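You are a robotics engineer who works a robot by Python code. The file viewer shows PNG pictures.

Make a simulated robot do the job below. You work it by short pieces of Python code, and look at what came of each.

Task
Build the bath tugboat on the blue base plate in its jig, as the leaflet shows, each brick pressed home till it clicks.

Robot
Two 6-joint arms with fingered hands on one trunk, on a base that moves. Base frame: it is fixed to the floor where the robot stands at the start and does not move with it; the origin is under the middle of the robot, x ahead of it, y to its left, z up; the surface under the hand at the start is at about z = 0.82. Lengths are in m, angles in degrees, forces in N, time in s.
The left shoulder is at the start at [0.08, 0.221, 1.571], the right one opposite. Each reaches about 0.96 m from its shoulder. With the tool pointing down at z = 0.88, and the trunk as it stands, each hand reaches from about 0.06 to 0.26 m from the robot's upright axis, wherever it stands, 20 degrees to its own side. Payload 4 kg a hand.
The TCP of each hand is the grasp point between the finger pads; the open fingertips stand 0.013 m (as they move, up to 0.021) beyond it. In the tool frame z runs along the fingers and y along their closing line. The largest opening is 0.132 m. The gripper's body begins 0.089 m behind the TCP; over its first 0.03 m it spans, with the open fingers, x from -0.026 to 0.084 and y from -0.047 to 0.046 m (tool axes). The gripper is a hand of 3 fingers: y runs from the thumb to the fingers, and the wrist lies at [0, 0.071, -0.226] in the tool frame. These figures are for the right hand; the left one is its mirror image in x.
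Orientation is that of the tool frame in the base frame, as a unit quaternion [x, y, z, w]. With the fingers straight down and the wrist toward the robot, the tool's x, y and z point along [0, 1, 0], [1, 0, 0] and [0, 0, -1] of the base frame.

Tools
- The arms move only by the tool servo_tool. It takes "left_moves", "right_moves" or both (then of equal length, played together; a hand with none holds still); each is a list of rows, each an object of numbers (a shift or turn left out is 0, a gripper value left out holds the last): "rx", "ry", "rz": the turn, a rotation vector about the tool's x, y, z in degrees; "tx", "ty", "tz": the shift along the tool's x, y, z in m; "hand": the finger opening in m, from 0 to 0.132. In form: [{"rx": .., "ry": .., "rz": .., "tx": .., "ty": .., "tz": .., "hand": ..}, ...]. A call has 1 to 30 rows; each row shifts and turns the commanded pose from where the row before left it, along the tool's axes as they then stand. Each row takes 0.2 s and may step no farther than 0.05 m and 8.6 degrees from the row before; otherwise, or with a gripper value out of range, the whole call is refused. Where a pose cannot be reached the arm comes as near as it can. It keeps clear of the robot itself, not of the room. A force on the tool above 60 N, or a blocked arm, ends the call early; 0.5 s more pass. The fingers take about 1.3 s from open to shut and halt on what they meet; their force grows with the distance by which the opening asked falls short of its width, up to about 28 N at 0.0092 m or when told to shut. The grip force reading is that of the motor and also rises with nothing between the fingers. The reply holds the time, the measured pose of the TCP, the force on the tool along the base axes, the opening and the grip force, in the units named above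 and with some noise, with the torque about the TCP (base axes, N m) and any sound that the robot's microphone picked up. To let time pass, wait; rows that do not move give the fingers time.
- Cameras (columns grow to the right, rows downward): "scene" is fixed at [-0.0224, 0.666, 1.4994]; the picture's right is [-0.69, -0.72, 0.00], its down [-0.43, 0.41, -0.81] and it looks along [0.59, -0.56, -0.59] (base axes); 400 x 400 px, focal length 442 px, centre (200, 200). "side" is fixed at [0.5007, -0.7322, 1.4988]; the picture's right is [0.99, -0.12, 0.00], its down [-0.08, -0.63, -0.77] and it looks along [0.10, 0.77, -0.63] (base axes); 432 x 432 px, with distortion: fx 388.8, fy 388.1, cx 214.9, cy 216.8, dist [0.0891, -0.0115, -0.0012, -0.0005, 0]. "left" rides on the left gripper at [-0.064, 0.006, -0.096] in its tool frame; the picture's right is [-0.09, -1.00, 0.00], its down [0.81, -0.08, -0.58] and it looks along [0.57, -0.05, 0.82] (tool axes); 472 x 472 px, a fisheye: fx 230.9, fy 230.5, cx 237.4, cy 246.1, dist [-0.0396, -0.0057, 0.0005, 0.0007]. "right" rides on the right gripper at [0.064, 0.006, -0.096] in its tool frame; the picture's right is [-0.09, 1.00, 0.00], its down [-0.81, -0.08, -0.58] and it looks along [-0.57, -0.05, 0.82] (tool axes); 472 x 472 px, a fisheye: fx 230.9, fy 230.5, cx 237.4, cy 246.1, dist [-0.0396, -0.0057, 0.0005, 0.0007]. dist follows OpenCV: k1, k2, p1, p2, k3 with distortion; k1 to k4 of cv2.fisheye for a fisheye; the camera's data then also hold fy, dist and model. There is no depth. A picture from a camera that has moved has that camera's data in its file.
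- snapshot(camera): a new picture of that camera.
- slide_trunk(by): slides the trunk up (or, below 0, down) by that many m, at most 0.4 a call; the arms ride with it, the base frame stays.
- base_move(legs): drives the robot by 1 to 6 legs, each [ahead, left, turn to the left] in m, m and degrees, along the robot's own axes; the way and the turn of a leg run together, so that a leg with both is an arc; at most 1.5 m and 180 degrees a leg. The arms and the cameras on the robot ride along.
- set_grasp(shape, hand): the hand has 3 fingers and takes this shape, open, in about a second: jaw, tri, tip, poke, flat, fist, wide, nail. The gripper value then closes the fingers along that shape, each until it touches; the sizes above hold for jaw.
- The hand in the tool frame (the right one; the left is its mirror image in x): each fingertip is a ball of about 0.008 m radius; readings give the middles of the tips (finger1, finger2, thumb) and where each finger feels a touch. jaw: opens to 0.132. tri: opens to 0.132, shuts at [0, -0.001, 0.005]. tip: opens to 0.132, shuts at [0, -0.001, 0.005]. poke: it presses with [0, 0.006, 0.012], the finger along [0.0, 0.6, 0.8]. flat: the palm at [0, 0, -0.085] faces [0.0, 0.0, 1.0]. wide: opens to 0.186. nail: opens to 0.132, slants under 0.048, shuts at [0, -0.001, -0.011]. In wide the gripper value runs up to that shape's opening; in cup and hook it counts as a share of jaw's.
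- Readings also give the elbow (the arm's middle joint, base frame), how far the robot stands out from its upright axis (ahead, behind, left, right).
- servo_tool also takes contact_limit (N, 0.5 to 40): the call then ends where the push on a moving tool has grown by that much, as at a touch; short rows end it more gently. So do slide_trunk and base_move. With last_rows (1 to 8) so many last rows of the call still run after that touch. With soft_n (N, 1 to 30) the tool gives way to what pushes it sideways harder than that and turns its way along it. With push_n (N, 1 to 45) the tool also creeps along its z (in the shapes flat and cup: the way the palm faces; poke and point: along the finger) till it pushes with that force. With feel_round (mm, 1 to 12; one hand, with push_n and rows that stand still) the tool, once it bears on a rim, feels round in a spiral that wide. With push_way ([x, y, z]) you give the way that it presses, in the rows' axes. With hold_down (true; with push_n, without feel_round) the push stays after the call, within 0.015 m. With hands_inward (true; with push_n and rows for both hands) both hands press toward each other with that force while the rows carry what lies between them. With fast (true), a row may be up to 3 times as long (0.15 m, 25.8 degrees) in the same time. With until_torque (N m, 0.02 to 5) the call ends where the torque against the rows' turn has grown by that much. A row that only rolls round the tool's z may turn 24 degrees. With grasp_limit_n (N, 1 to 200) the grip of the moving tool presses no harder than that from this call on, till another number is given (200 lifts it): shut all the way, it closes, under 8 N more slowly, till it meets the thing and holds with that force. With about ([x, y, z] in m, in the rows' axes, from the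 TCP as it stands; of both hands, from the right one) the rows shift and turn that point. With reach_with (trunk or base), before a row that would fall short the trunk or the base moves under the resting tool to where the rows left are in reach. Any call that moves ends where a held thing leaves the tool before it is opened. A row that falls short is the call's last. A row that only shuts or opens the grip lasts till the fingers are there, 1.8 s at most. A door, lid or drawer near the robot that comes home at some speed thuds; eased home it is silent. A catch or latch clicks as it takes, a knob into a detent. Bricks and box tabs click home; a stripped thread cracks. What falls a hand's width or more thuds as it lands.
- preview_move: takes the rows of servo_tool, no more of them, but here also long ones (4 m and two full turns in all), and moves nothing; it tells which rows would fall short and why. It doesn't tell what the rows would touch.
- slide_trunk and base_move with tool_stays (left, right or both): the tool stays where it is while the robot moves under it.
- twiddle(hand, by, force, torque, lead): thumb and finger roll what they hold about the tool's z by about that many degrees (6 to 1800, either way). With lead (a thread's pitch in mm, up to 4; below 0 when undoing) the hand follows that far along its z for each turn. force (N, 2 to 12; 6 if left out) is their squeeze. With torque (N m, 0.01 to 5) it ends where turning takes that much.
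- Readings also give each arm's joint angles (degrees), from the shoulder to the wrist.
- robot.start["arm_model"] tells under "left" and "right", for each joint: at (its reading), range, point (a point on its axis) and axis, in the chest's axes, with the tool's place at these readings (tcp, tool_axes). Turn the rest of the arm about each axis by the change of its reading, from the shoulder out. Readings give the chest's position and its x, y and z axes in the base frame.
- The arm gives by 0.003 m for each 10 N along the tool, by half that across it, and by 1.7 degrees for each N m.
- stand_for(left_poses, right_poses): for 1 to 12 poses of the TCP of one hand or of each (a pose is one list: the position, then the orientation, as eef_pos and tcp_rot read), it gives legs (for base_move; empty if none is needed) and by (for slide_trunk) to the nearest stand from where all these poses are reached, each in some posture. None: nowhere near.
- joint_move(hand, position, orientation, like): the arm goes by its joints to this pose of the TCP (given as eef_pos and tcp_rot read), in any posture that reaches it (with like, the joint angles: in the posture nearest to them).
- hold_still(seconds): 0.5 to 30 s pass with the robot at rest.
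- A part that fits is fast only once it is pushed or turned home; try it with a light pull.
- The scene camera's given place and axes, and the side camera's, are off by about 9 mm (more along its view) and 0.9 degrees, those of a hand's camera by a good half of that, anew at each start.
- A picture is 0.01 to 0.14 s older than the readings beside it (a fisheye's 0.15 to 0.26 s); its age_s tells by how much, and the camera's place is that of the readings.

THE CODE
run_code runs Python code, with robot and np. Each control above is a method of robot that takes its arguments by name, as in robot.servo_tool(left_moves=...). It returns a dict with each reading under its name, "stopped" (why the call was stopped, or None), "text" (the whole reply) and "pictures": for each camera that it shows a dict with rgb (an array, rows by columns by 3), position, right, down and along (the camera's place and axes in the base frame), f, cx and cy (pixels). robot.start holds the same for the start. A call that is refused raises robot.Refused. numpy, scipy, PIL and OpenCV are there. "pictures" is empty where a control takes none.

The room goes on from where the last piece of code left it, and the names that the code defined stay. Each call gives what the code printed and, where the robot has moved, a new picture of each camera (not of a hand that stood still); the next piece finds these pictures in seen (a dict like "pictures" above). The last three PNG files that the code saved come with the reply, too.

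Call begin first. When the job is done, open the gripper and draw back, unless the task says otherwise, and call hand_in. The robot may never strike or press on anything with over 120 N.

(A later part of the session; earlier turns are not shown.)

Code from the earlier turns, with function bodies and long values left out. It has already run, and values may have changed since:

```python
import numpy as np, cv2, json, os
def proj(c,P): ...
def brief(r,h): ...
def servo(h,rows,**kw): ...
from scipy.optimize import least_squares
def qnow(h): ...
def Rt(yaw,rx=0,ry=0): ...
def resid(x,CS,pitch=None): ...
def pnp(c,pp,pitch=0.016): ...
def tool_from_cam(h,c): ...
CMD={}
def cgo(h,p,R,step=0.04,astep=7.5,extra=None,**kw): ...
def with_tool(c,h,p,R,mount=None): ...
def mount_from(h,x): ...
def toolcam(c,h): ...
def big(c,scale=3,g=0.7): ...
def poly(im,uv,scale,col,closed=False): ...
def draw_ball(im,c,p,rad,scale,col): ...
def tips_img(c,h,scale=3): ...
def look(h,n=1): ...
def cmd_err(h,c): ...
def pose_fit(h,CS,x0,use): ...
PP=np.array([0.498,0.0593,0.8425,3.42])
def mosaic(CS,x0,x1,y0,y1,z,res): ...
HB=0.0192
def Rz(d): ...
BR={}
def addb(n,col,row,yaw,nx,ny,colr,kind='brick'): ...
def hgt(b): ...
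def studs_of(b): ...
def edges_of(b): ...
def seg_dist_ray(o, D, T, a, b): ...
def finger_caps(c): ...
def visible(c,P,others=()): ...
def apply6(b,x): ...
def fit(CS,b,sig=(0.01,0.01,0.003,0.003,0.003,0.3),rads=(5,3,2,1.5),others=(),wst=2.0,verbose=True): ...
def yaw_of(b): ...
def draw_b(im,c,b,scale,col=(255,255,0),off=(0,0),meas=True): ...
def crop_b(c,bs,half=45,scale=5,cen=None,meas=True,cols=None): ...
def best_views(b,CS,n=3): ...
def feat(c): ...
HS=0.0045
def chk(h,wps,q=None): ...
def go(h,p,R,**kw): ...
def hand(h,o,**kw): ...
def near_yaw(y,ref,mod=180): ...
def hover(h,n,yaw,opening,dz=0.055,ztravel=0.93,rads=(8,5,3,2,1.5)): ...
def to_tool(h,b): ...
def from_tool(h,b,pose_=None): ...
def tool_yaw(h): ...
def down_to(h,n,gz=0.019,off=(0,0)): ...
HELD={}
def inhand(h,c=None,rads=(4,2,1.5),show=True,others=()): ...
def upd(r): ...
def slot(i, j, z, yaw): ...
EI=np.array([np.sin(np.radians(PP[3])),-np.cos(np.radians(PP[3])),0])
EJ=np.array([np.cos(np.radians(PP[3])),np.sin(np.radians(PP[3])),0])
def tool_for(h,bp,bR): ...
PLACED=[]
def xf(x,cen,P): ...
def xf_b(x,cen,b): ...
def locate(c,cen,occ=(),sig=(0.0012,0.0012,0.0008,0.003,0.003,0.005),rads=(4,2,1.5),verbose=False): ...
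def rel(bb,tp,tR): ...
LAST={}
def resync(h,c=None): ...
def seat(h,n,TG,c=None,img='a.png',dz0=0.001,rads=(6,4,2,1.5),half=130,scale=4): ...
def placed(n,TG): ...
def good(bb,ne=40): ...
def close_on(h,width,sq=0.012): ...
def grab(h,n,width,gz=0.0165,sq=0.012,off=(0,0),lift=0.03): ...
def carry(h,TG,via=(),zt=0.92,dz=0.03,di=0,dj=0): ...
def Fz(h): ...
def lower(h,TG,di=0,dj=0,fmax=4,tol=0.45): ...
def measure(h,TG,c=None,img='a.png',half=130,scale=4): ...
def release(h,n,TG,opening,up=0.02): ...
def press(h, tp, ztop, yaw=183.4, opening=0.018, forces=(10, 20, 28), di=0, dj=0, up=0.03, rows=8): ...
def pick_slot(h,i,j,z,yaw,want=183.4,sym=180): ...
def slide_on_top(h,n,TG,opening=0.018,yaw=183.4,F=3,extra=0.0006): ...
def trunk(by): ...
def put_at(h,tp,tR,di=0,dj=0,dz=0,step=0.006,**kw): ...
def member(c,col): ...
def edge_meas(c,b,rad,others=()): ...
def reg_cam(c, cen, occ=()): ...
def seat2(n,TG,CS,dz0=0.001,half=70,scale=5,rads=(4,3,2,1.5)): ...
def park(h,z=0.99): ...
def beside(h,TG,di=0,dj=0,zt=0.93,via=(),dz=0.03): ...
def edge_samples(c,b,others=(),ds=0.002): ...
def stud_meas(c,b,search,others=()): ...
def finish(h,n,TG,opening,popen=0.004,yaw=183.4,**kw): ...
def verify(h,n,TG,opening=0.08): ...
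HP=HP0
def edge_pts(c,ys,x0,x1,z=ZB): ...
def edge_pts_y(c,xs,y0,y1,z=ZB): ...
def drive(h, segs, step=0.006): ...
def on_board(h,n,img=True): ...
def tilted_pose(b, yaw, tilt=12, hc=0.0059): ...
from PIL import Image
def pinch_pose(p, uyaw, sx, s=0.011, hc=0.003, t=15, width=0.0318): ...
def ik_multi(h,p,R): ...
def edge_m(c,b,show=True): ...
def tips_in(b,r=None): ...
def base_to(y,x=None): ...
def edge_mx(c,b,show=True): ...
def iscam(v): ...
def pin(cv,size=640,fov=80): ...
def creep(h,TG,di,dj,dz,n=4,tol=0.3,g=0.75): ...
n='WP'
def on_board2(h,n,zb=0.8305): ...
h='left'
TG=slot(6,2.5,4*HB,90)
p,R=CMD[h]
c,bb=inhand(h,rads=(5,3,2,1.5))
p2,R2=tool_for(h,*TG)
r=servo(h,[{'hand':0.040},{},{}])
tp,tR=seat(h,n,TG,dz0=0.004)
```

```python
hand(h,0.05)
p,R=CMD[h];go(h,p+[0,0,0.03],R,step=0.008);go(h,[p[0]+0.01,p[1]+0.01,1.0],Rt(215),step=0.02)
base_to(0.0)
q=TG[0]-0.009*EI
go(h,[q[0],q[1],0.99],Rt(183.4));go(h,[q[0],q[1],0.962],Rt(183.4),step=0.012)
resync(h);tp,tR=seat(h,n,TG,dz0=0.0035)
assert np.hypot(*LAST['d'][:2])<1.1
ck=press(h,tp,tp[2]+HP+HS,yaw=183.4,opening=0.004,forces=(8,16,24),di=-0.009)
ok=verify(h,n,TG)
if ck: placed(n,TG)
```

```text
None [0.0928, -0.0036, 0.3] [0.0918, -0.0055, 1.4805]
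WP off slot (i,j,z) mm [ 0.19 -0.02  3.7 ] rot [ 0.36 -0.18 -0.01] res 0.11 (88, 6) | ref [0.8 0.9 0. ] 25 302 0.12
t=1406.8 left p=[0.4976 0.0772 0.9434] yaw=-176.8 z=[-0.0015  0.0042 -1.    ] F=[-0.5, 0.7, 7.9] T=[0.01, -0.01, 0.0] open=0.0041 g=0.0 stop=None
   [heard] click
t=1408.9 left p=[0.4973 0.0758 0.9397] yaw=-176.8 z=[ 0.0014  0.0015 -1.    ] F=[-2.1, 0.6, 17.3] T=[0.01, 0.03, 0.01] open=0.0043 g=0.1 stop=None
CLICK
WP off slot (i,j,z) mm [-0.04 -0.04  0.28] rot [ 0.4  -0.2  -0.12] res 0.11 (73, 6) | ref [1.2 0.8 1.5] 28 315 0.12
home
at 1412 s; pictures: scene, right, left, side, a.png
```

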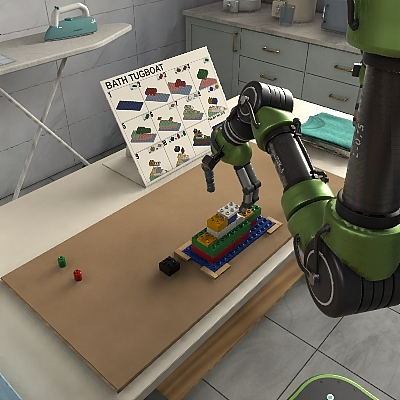

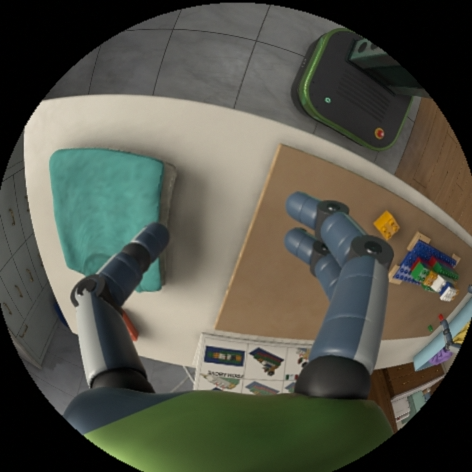

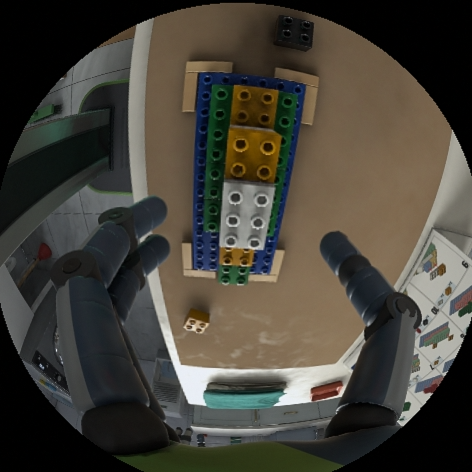

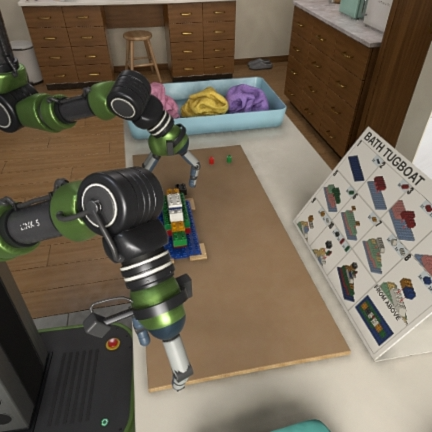

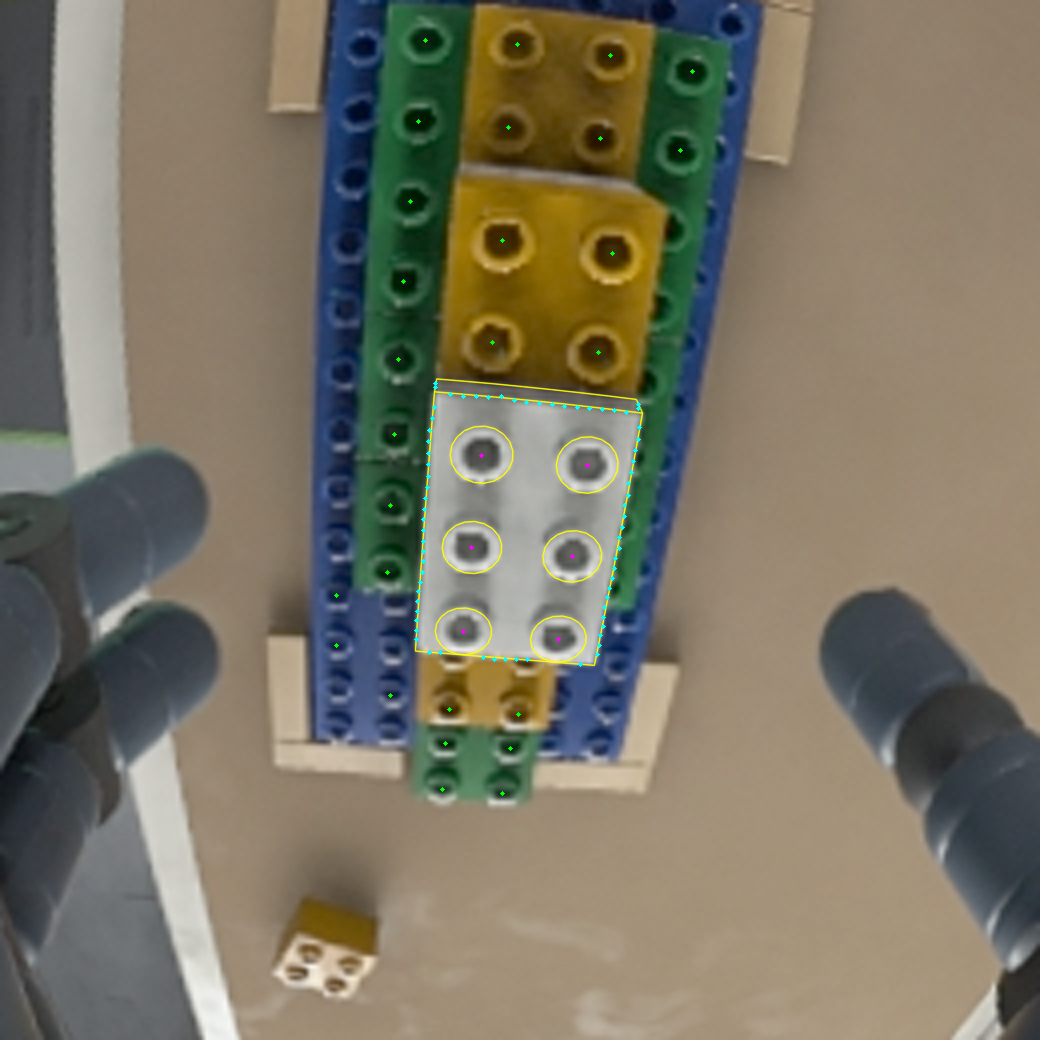

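```python
n='Yb'
p,R=CMD[h];go(h,[p[0],p[1],0.985],R)
c=hover(h,n,162.5,0.046,ztravel=0.985)
grab(h,n,0.0318,gz=0.018,sq=0.010)
```

```text
cmd err (array([-1.9,  1. , -0.2]), array([0.39, 0.18, 0.06]))
Yb [ 0.4675 -0.162   0.8309] yaw -17.8 up [-0.  0.] res 0.10 (88, 4)
t=1418.8 left p=[ 0.4669 -0.1617  0.8486] yaw=162.0 z=[ 0.0032  0.0024 -1.    ] F=[0.9, -0.5, -0.7] T=[0.0, 0.0, 0.01] open=0.0456 g=0.0 stop=None
Yb [ 0.4673 -0.1619  0.8314] yaw -17.7 up [-0.  0.] res 0.13 (79, 4)
in tool mm [-0.0623  0.2708 17.4396]
t=1422.8 left p=[ 0.4666 -0.1614  0.8484] yaw=162.0 z=[ 0.0032  0.0024 -1.    ] F=[0.6, 0.3, -0.1] T=[0.0, 0.01, 0.01] open=0.028 g=19.6 stop=None
[[-0.0123, 0.0212, 0.0059], [0.0126, 0.0224, 0.0045], [0.0008, -0.0206, 0.0031]] [[-0.0115, 0.0163, 0.005], [0.012, 0.017, 0.0048], [0.0004, -0.0156, 0.0036]]
in hand Yb mm [-0.   1.1 15.9] up [-0.4  1.2] yaw -89.8 res 0.12 (61, 4) open 0.028 g 19.5
[[-0.0123, 0.0212, 0.0059], [0.0126, 0.0224, 0.0045], [0.0008, -0.0206, 0.0031]] [[-0.0113, 0.016, 0.0051], [0.0134, 0.0163, 0.005], [-0.0003, -0.015, 0.0018]]
at 1425 s; pictures: scene, left, side, a.png
```

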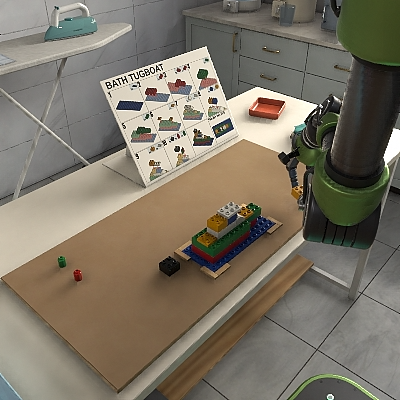

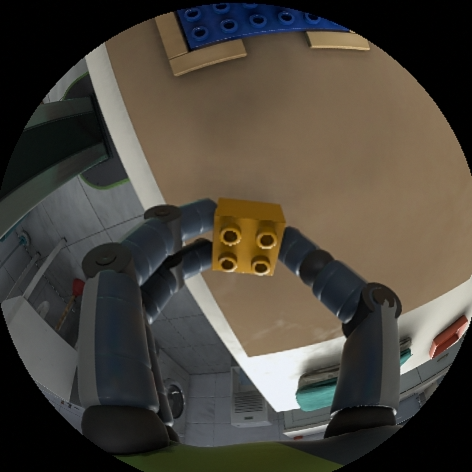

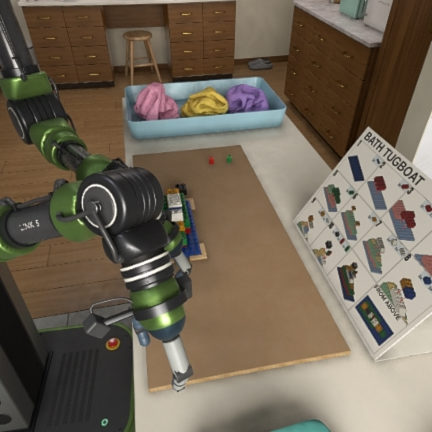

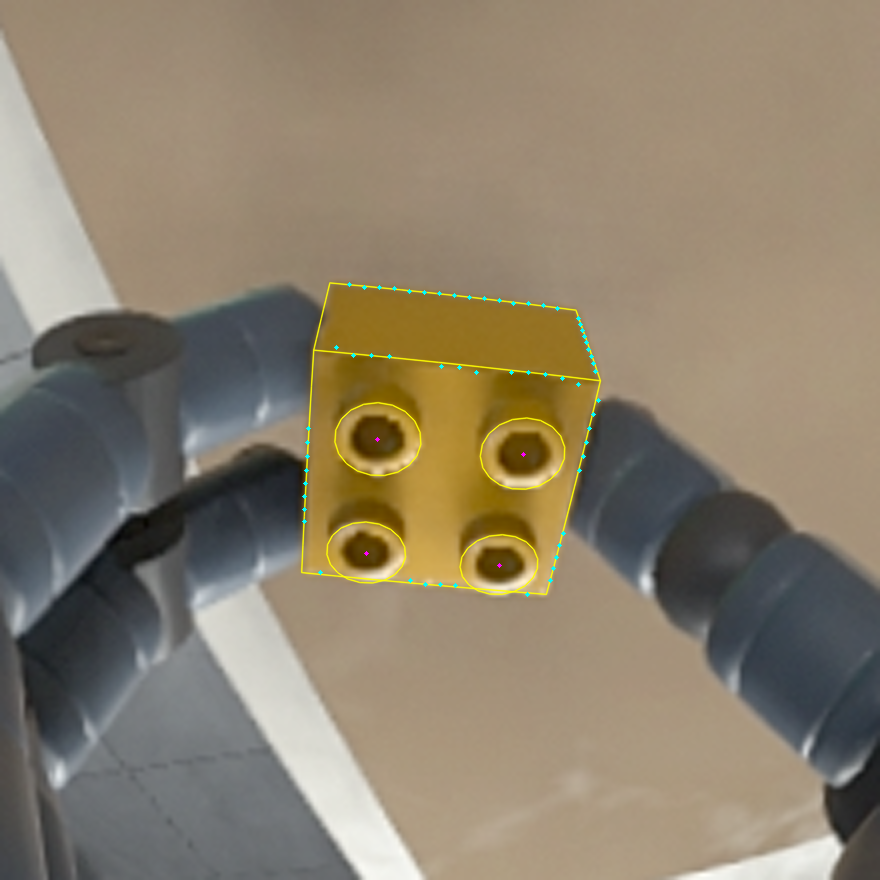

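```python
TG=pick_slot(h,3.5,2.5,4*HB,0,sym=90)
tp,tR=carry(h,TG,zt=0.975,dz=0.025,di=-0.001)
assert good(LAST['bb'],20)
put_at(h,tp,tR,di=-0.0008,dz=0.014);tp,tR=measure(h,TG)
for k in range(5):
    put_at(h,tp,tR,di=-0.0004,dz=0.0082,step=0.003);servo(h,[{},{}]);tp,tR=measure(h,TG)
    d,a=LAST['d'],LAST['a']
    if -0.8<d[0]<0.0 and abs(d[1])<0.4 and abs(a[2])<0.6: break
for k in range(5):
    d=LAST['d']
    go(h,CMD[h][0]-[0,0,0.0013]-0.4e-3*((d[0]+0.2)*EI+d[1]*EJ),CMD[h][1]);servo(h,[{},{}]);measure(h,TG)
    if Fz(h)>1.2 or LAST['d'][2]<3.6 or np.abs(LAST['a'][:2]).max()>2.5: break
```

```text
off slot [-1.16 -0.14 23.6 ] rot [ 0.   0.4 -0.3] F [ 0.1 -0.1  0.1] | hand [-0.5  1.  15.8] g 19.2 0.10 (64, 4) | ref [0.2 0.3 1.6] 16 227 0.12
off slot [-0.59 -0.64 14.13] rot [-0.   0.  -0.5] F [-0.2  0.  -0.3] | hand [-0.4  1.  15.9] g 18.6 0.15 (63, 4) | ref [0.9 0.5 1.3] 15 225 0.12
off slot [-0.88  0.3   8.52] rot [-2.2 -1.   0.4] F [-0.1 -0.1 -0.1] | hand [-0.4  0.5 15.7] g 18.6 0.11 (66, 4) | ref [1.1 0.  1.1] 18 225 0.14
off slot [-1.02  0.4   8.72] rot [-0.3  0.  -0.1] F [-0.4 -0.2  0.2] | hand [-0.3  0.5 15.8] g 18.6 0.11 (65, 4) | ref [ 0.7 -0.7  0.6] 18 224 0.13
off slot [ 0.34 -1.05  7.53] rot [ 0.   0.1 -0.2] F [ 0.1  0.1 -0.2] | hand [-0.4  0.6 15.7] g 18.6 0.13 (66, 4) | ref [1.6 0.2 1.3] 19 225 0.12
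off slot [-0.71 -0.03  8.08] rot [-0.1  0.1  0.3] F [-0.  -0.2 -0.1] | hand [-0.4  0.6 15.7] g 18.5 0.12 (65, 4) | ref [ 1.7 -0.1  1.5] 19 225 0.14
off slot [0.36 0.31 6.51] rot [-0.1  0.1  0.2] F [ 0.2  0.2 -0.1] | hand [-0.4  0.6 15.7] g 18.4 0.12 (66, 4) | ref [1.3 0.7 1.7] 19 226 0.13
off slot [0.44 0.16 5.45] rot [0.  0.2 0.3] F [-0.1 -0.2  0.2] | hand [-0.4  0.6 15.6] g 18.5 0.10 (66, 4) | ref [1.3 1.  1.5] 19 224 0.14
off slot [-0.13 -0.06  3.97] rot [ 0.2 -0.7  0.3] F [0.4 0.  0.9] | hand [-0.   0.5 15.7] g 18.9 0.17 (65, 4) | ref [1.6 0.3 1.6] 18 225 0.13
off slot [0.02 0.07 3.74] rot [ 1.2 -1.5  0.1] F [0.3 0.1 3.3] | hand [ 0.3  0.7 15.7] g 18.7 0.15 (64, 4) | ref [1.3 0.2 0.6] 17 225 0.14
at 1446 s; pictures: scene, left, side, a.png
```

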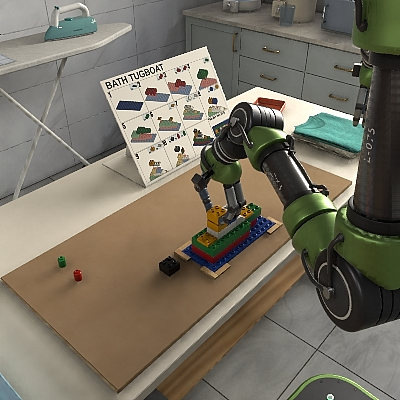

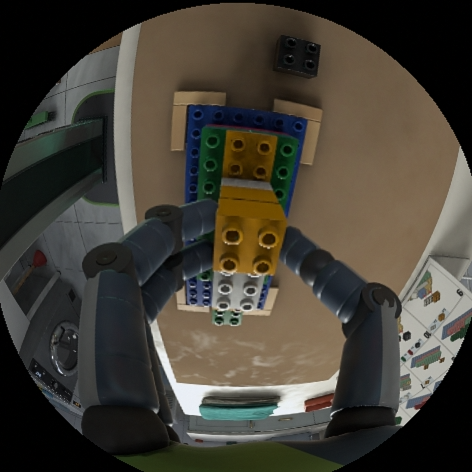

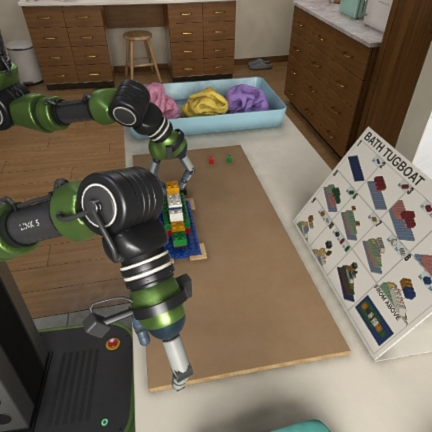

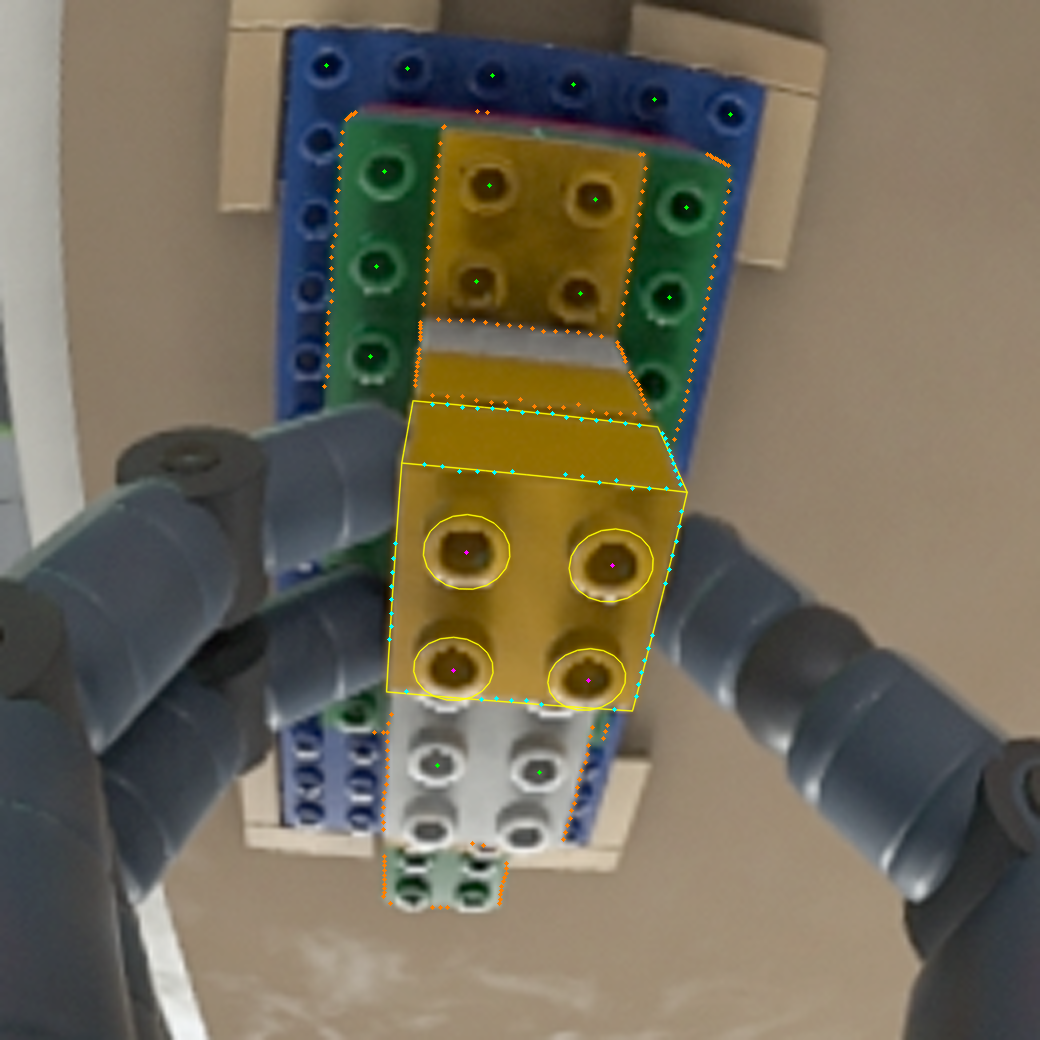

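```python
finish(h,n,TG,0.046,forces=(10,18,26))
print([b['n'] for b in PLACED])
```

```text
t=1446.9 left p=[0.4959 0.1077 0.9337] yaw=-176.0 z=[ 0.0148  0.0217 -0.9997] F=[-0.3, 0.4, -0.6] T=[0.01, -0.01, 0.0] open=0.0456 g=0.0 stop=None
Yb off slot (i,j,z) mm [-0.26 -0.43  3.71] rot [-0.33 -0.99  0.09] res 0.13 (85, 4) | ref [1.5 0.4 1.6] 19 256 0.12
t=1455.6 left p=[0.4977 0.1082 0.9576] yaw=-176.9 z=[-0.0028 -0.0029 -1.    ] F=[0.2, 1.3, 11.3] T=[0.01, 0.09, -0.01] open=0.0037 g=0.1 stop=None
t=1457.5 left p=[0.4973 0.1073 0.958 ] yaw=-176.9 z=[-0.0028 -0.0029 -1.    ] F=[-2.4, 0.4, 19.0] T=[-0.06, 0.17, -0.06] open=0.0036 g=0.0 stop=None
t=1459.5 left p=[0.4999 0.1072 0.9509] yaw=-177.1 z=[ 0.0072 -0.0041 -1.    ] F=[5.1, 1.0, 17.4] T=[-0.01, -0.06, 0.02] open=0.0064 g=7.1 stop=None
   [stopped in row 3 (left hand)] the held thing left the tool; the commanded pose is now the measured one
no click
Yb off slot (i,j,z) mm [ 0.03 -3.21  1.49] rot [-4.83 -1.08 -0.89] res 0.19 (47, 0) | ref [0.7 0.7 0.2] 25 305 0.15
NOT home
['Ra', 'Rb', 'Rc', 'Rd', 'R3', 'Ga', 'Gb', 'Ge', 'Gd', 'Gc', 'Pb', 'Pa', 'W', 'S', 'Ya', 'B', 'WP']
at 1463 s; pictures: scene, left, side, a.png
```

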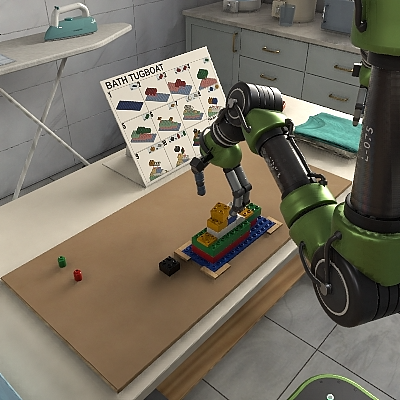

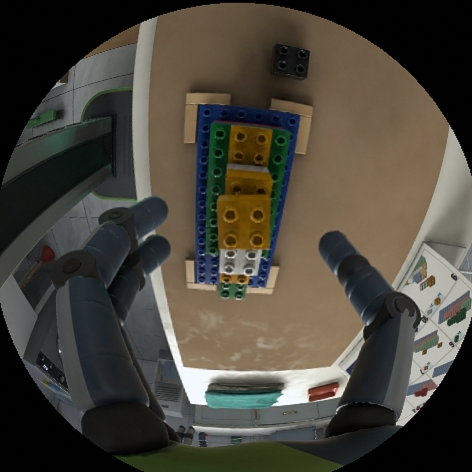

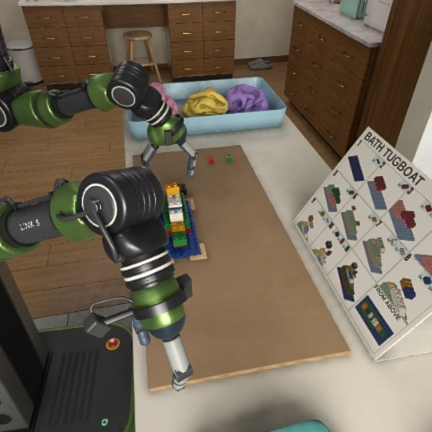

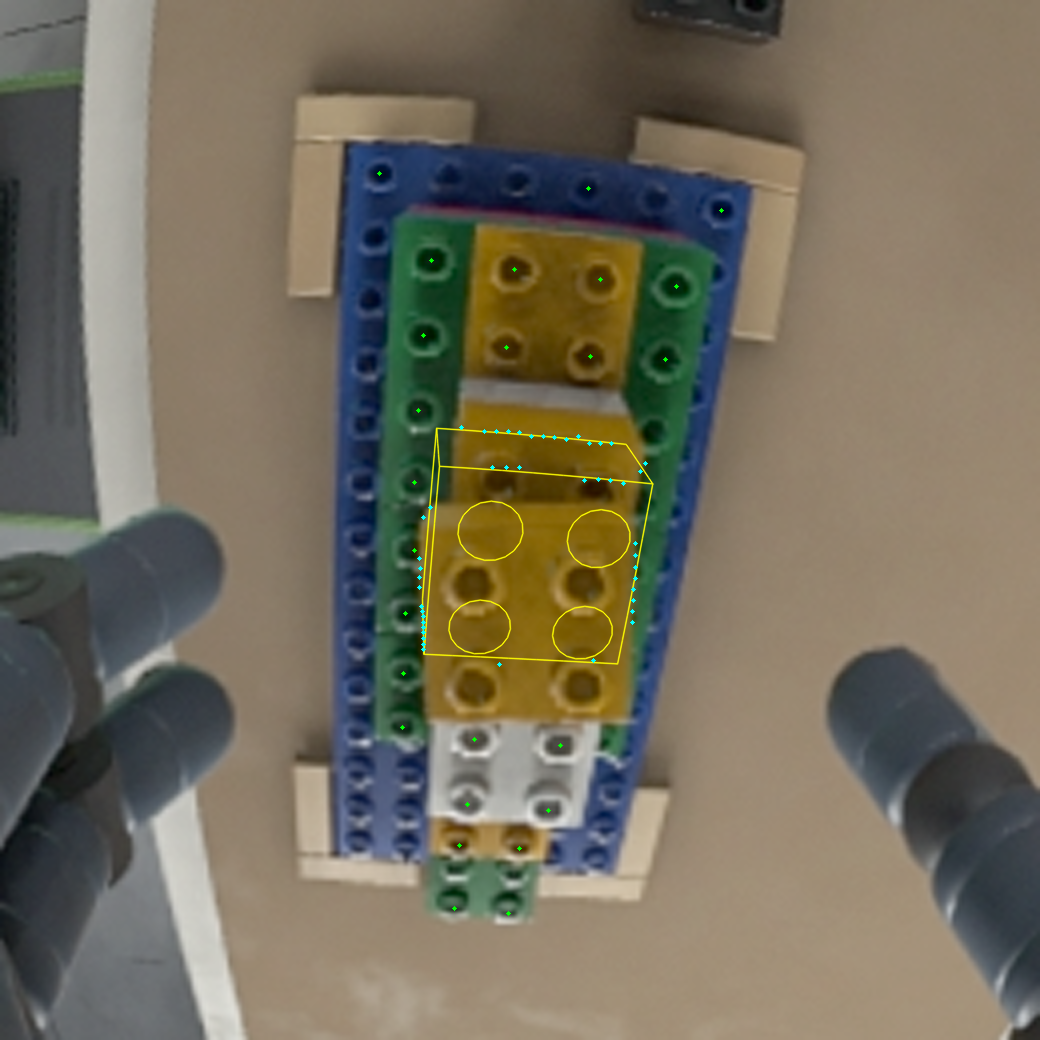

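```python
c=LAST['c'];cen=proj(c,LAST['bb']['p'])[0];u0,v0=np.clip(np.round(cen).astype(int)-130,0,472-260)
U=(np.array([[472,585],[583,585],[475,688],[580,688]])+0.5)/4-0.5+[u0,v0]
b0=dict(BR[n]);b0['p']=LAST['tp']+0.01*EI+[0,0,0.008];b0['R']=Rz(PP[3]);b0.pop('M',None)
Q=np.array([[-0.008,0.008,HB+HS],[0.008,0.008,HB+HS],[-0.008,-0.008,HB+HS],[0.008,-0.008,HB+HS]])
for ini in (-0.3,0,0.3):
    s=least_squares(lambda x:np.r_[(proj(c,apply6(b0,x)['p']+Q@apply6(b0,x)['R'].T)-U).ravel(),x[3:]*0.3],np.r_[0,0,0,ini,0,0],x_scale=[1e-3]*3+[0.03]*3)
    b1=apply6(b0,s.x);print(rel(b1,LAST['tp'],Rz(PP[3])),np.abs(s.fun).max())
bb=fit([c],b1,(0.003,0.003,0.003,0.15,0.15,0.1),rads=(4,3,2,1.5));print(rel(bb,LAST['tp'],Rz(PP[3])))
Image.fromarray(crop_b(c,[bb],70,7)).save('a.png')
s1=robot.snapshot(camera='scene');Image.fromarray(s1['pictures']['scene']['rgb'][180:270,175:275]).resize((1000,900),Image.LANCZOS).save('s.png')
```

```text
(array([11.3918, -1.1015,  7.072 ]), array([  1.841 , -12.8226,   6.058 ])) 0.14870405647016582
(array([11.3918, -1.1015,  7.072 ]), array([  1.841 , -12.8226,   6.058 ])) 0.14870430643435384
(array([11.3918, -1.1015,  7.072 ]), array([  1.841 , -12.8226,   6.058 ])) 0.14870407786406759
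Yb [0.4952 0.0973 0.9229] yaw 9.7 up [-2.9 12. ] res 0.21 (81, 4)
(array([10.5607, -1.2725,  7.8898]), array([  1.4891, -12.2994,   6.1886]))
at 1463 s; pictures: a.png, s.png
```

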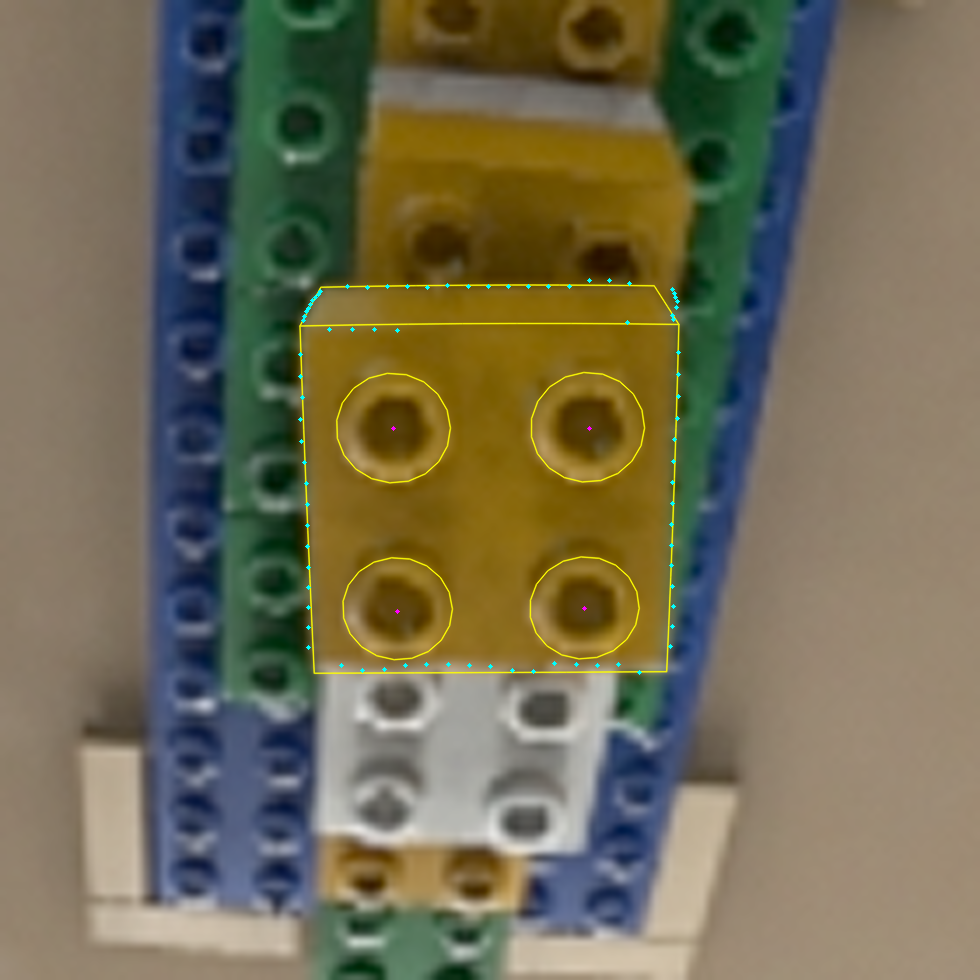

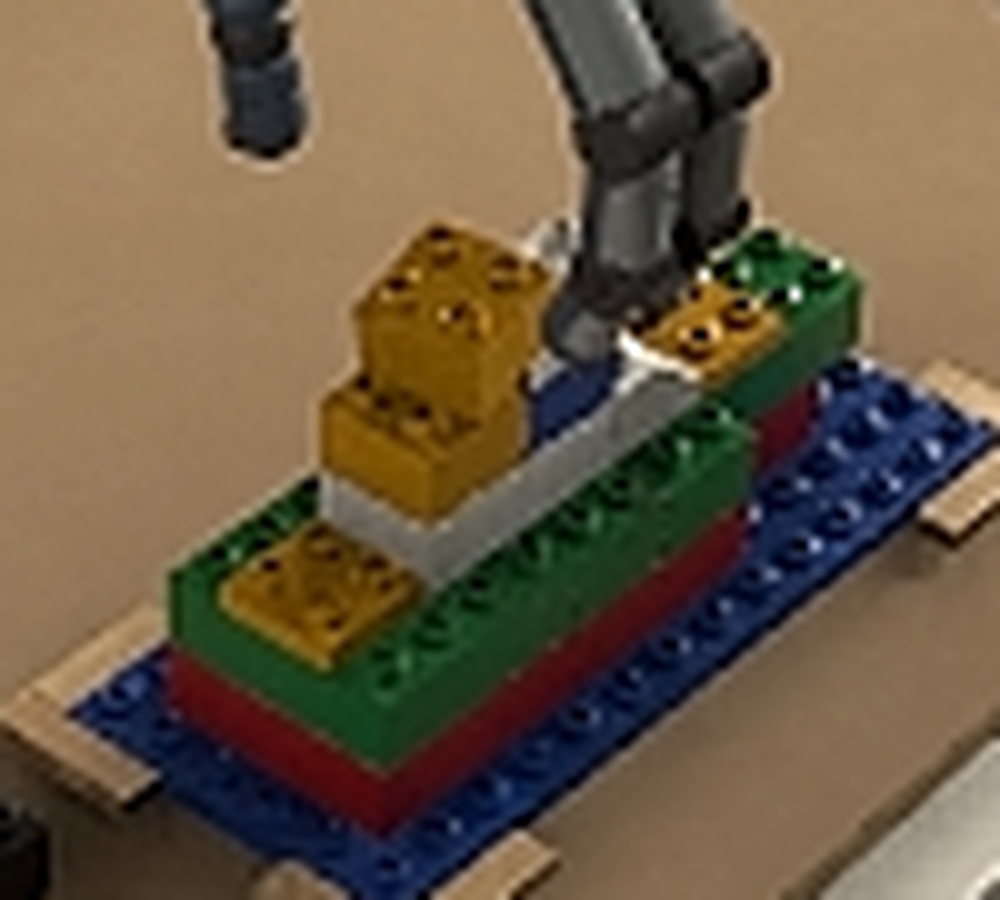

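```python
BR[n]=b=bb
Rg=b['R']@Rt(180);pg=b['p']+b['R']@[0,0,0.0168]
hand(h,0.048)
go(h,pg+b['R']@[0,0,0.03],Rg,step=0.01)
c=look(h);b=fit([c],b,(0.003,0.003,0.003,0.05,0.05,0.05),rads=(4,3,2,1.5));BR[n]=b
Rg=b['R']@Rt(180);pg=b['p']+b['R']@[0,0,0.0168]
go(h,pg+b['R']@[0,0,0.02],Rg,step=0.006);r=go(h,pg,Rg,step=0.006);brief(r,h)
c=look(h);b=fit([c],b,(0.003,0.003,0.003,0.05,0.05,0.05),rads=(4,3,2,1.5));BR[n]=b;print(tips_in(b),r.get(h+'_touch'))
Image.fromarray(crop_b(c,[b],90,5)).save('a.png')
```

```text
Yb [0.4944 0.0957 0.921 ] yaw 10.2 up [-1.8 11.8] res 0.15 (77, 4)
t=1468.3 left p=[0.4954 0.1006 0.9382] yaw=-169.8 z=[ 0.0355 -0.2085 -0.9774] F=[-0.1, 0.0, 0.4] T=[-0.04, 0.02, 0.0] open=0.0478 g=0.1 stop=None
Yb [0.4952 0.0949 0.9212] yaw 9.6 up [-1.  11.7] res 0.11 (82, 4)
[[-32.5  12.4  11.5]
 [-31.8 -11.2  11.6]
 [ 31.7   1.2  13.7]] None
at 1469 s; pictures: scene, left, side, a.png
```

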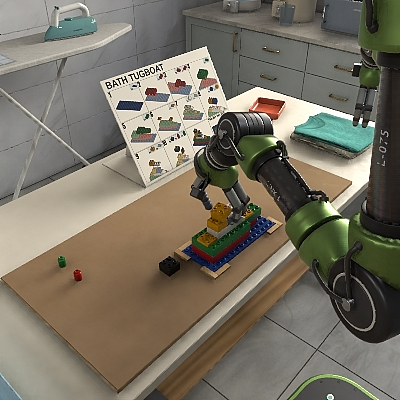

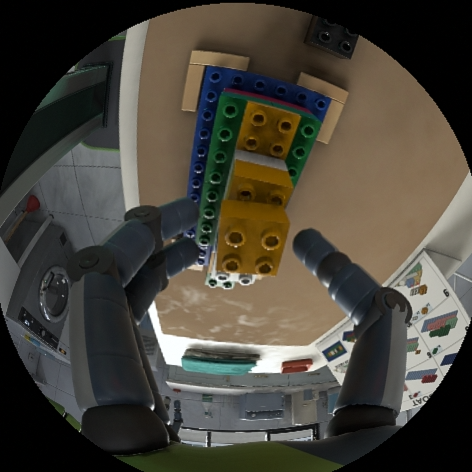

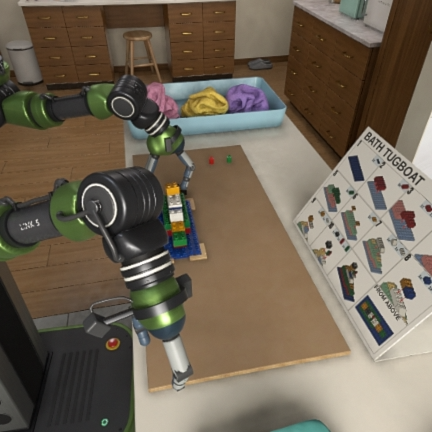

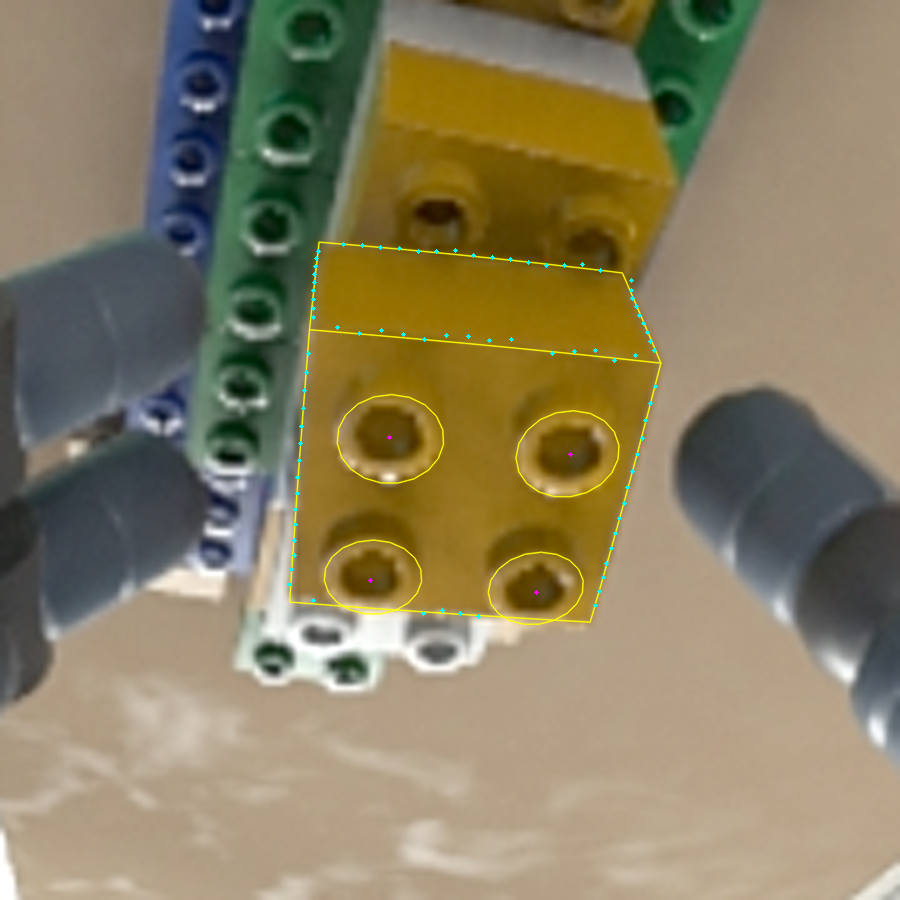

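```python
go(h,CMD[h][0]+b['R']@[0.0003,-0.0005,0],CMD[h][1])
HELD[h]=to_tool(h,b)
r=close_on(h,0.0318,0.010);assert r[h+'_grip_force']>5
p,R=CMD[h];go(h,p+[0,0,0.018],R,step=0.005)
c,bb=inhand(h,rads=(6,4,2,1.5))
TG=slot(3.5,2.5,4*HB,0)
put_at(h,*TG,di=-0.001,dz=0.02);tp,tR=measure(h,TG)
put_at(h,tp,tR,di=-0.0005,dz=0.012);tp,tR=measure(h,TG)
```

```text
t=1473.1 left p=[0.4959 0.0998 0.9383] yaw=-169.8 z=[ 0.0355 -0.2085 -0.9774] F=[-0.2, -0.1, -0.1] T=[0.01, 0.0, 0.01] open=0.0293 g=22.8 stop=None
[[-0.0114, 0.0219, 0.0046], [0.012, 0.022, 0.0048], [-0.0005, -0.0215, 0.0029]] [[-0.0101, 0.0158, 0.0056], [0.0122, 0.0165, 0.0045], [0.0004, -0.0147, 0.0024]]
in hand Yb mm [-0.8  1.9 13.9] up [-0.8  0. ] yaw -89.0 res 0.15 (72, 4) open 0.0293 g 22.9
off slot [-1.05  0.69 19.64] rot [ 0.9 -0.6  0. ] F [-0.1 -0.2 -0. ] | hand [-0.7  1.3 14. ] g 22.7 0.13 (70, 4) | ref [-0.2 -0.2  0.2] 17 217 0.14
off slot [-0.94 -0.2  12.35] rot [0.5 0.2 0.1] F [-0.7  0.  -0.2] | hand [-0.9  1.3 13.9] g 22.5 0.14 (71, 4) | ref [ 0.1 -0.4  0.1] 19 223 0.14
at 1479 s; pictures: scene, left, side, a.png
```

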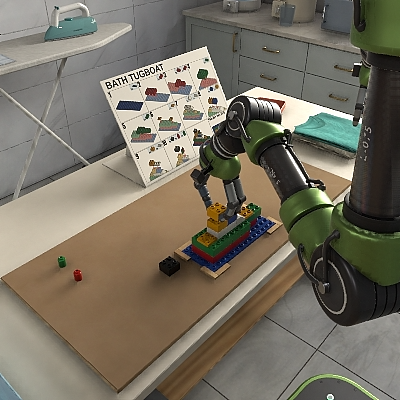

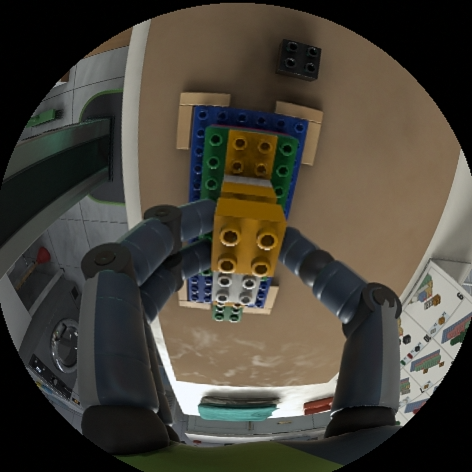

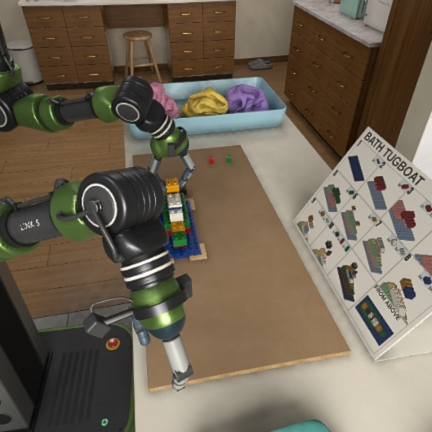

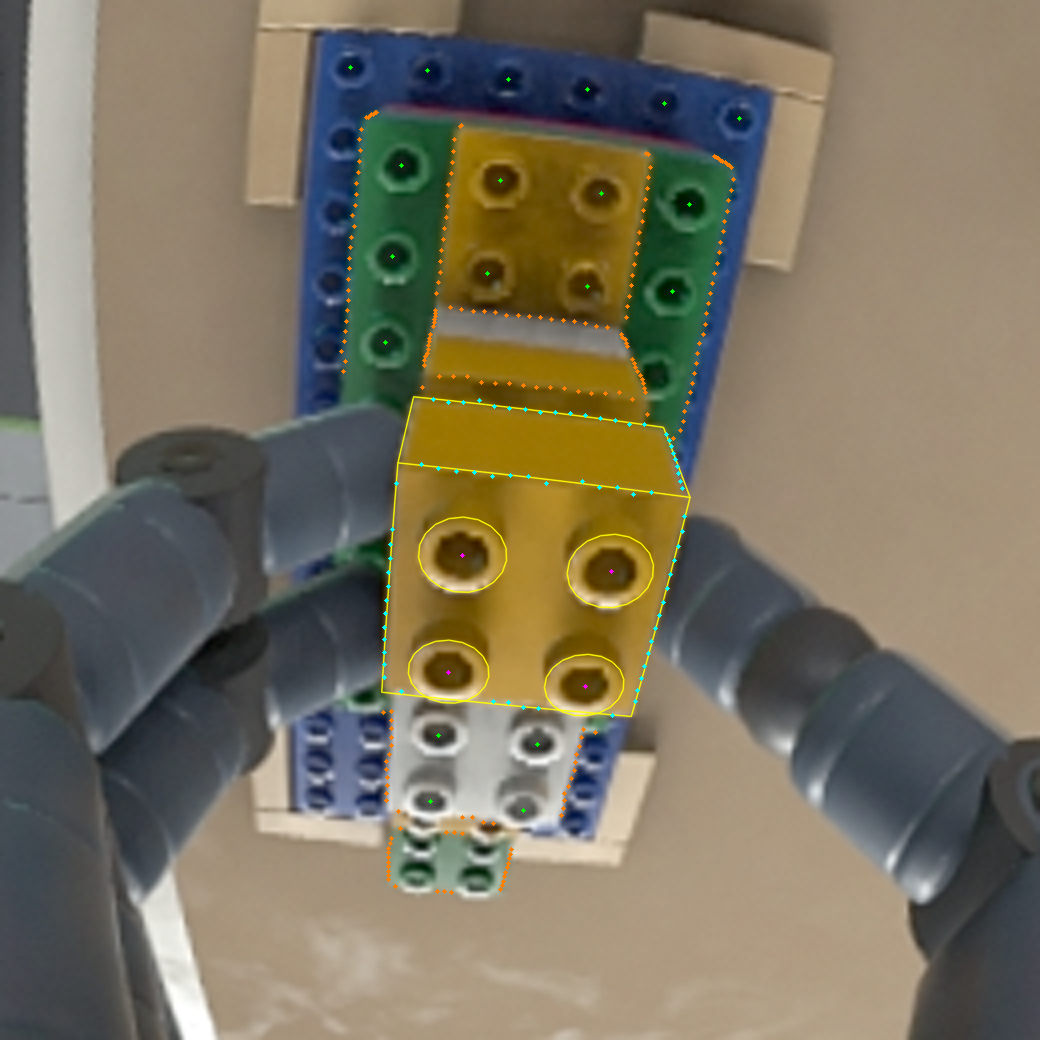

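```python
for k in range(4):
    put_at(h,tp,tR,di=-0.0004,dj=0.0001,dz=0.0075 if k==0 else 0.0052,step=0.003);servo(h,[{},{}]);tp,tR=measure(h,TG)
    d,a=LAST['d'],LAST['a']
    if k>0 and abs(d[1]-0.1)<0.35 and abs(a[2])<0.6 and d[2]<5.7: break
for k in range(5):
    go(h,CMD[h][0]+0.0005*EI,CMD[h][1]);r=servo(h,[{}]*4);measure(h,TG)
    if r[h+'_mean force'][1]>0.7: break
```

```text
off slot [-0.27  0.86  7.56] rot [ 0.1  0.1 -0. ] F [-0.1 -0.3  0.2] | hand [-0.8  1.2 13.9] g 22.4 0.12 (72, 4) | ref [-0.5 -0.3 -0.1] 19 222 0.13
off slot [-0.02 -0.62  5.15] rot [-0.3 -0.3 -0. ] F [ 0.1  0.  -0.4] | hand [-0.8  1.1 13.9] g 23.0 0.15 (73, 4) | ref [ 0.2  0.1 -0. ] 17 225 0.14
off slot [-0.47 -0.14  5.54] rot [ 0.   0.1 -0. ] F [-0.   0.2 -0.2] | hand [-0.8  1.2 13.9] g 22.7 0.14 (73, 4) | ref [ 0.4 -0.  -0.4] 18 226 0.13
off slot [-0.41  0.36  5.29] rot [-1.1 -0.1  0.2] F [ 0.2 -0.  -0. ] | hand [-0.7  0.7 14.2] g 20.5 0.14 (71, 4) | ref [ 0.4 -0.5 -0.4] 18 226 0.15
off slot [0.56 0.78 4.6 ] rot [-1.1  0.2  0.2] F [ 0.3  0.  -0.1] | hand [-0.8  0.6 14.3] g 20.0 0.12 (71, 4) | ref [0.  0.  0.2] 18 222 0.13
off slot [0.56 0.79 4.61] rot [-1.1  0.2  0.2] F [ 0.3 -0.4 -0.1] | hand [-0.8  0.6 14.3] g 20.2 0.15 (71, 4) | ref [ 0.1 -0.5  0.1] 19 223 0.14
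off slot [0.94 1.05 4.94] rot [-1.2  0.9 -0.1] F [-0.4  1.3 -0.3] | hand [-1.   0.6 14.3] g 20.7 0.13 (73, 4) | ref [-0.2 -0.4 -0.2] 18 225 0.13
at 1493 s; pictures: scene, left, side, a.png
```

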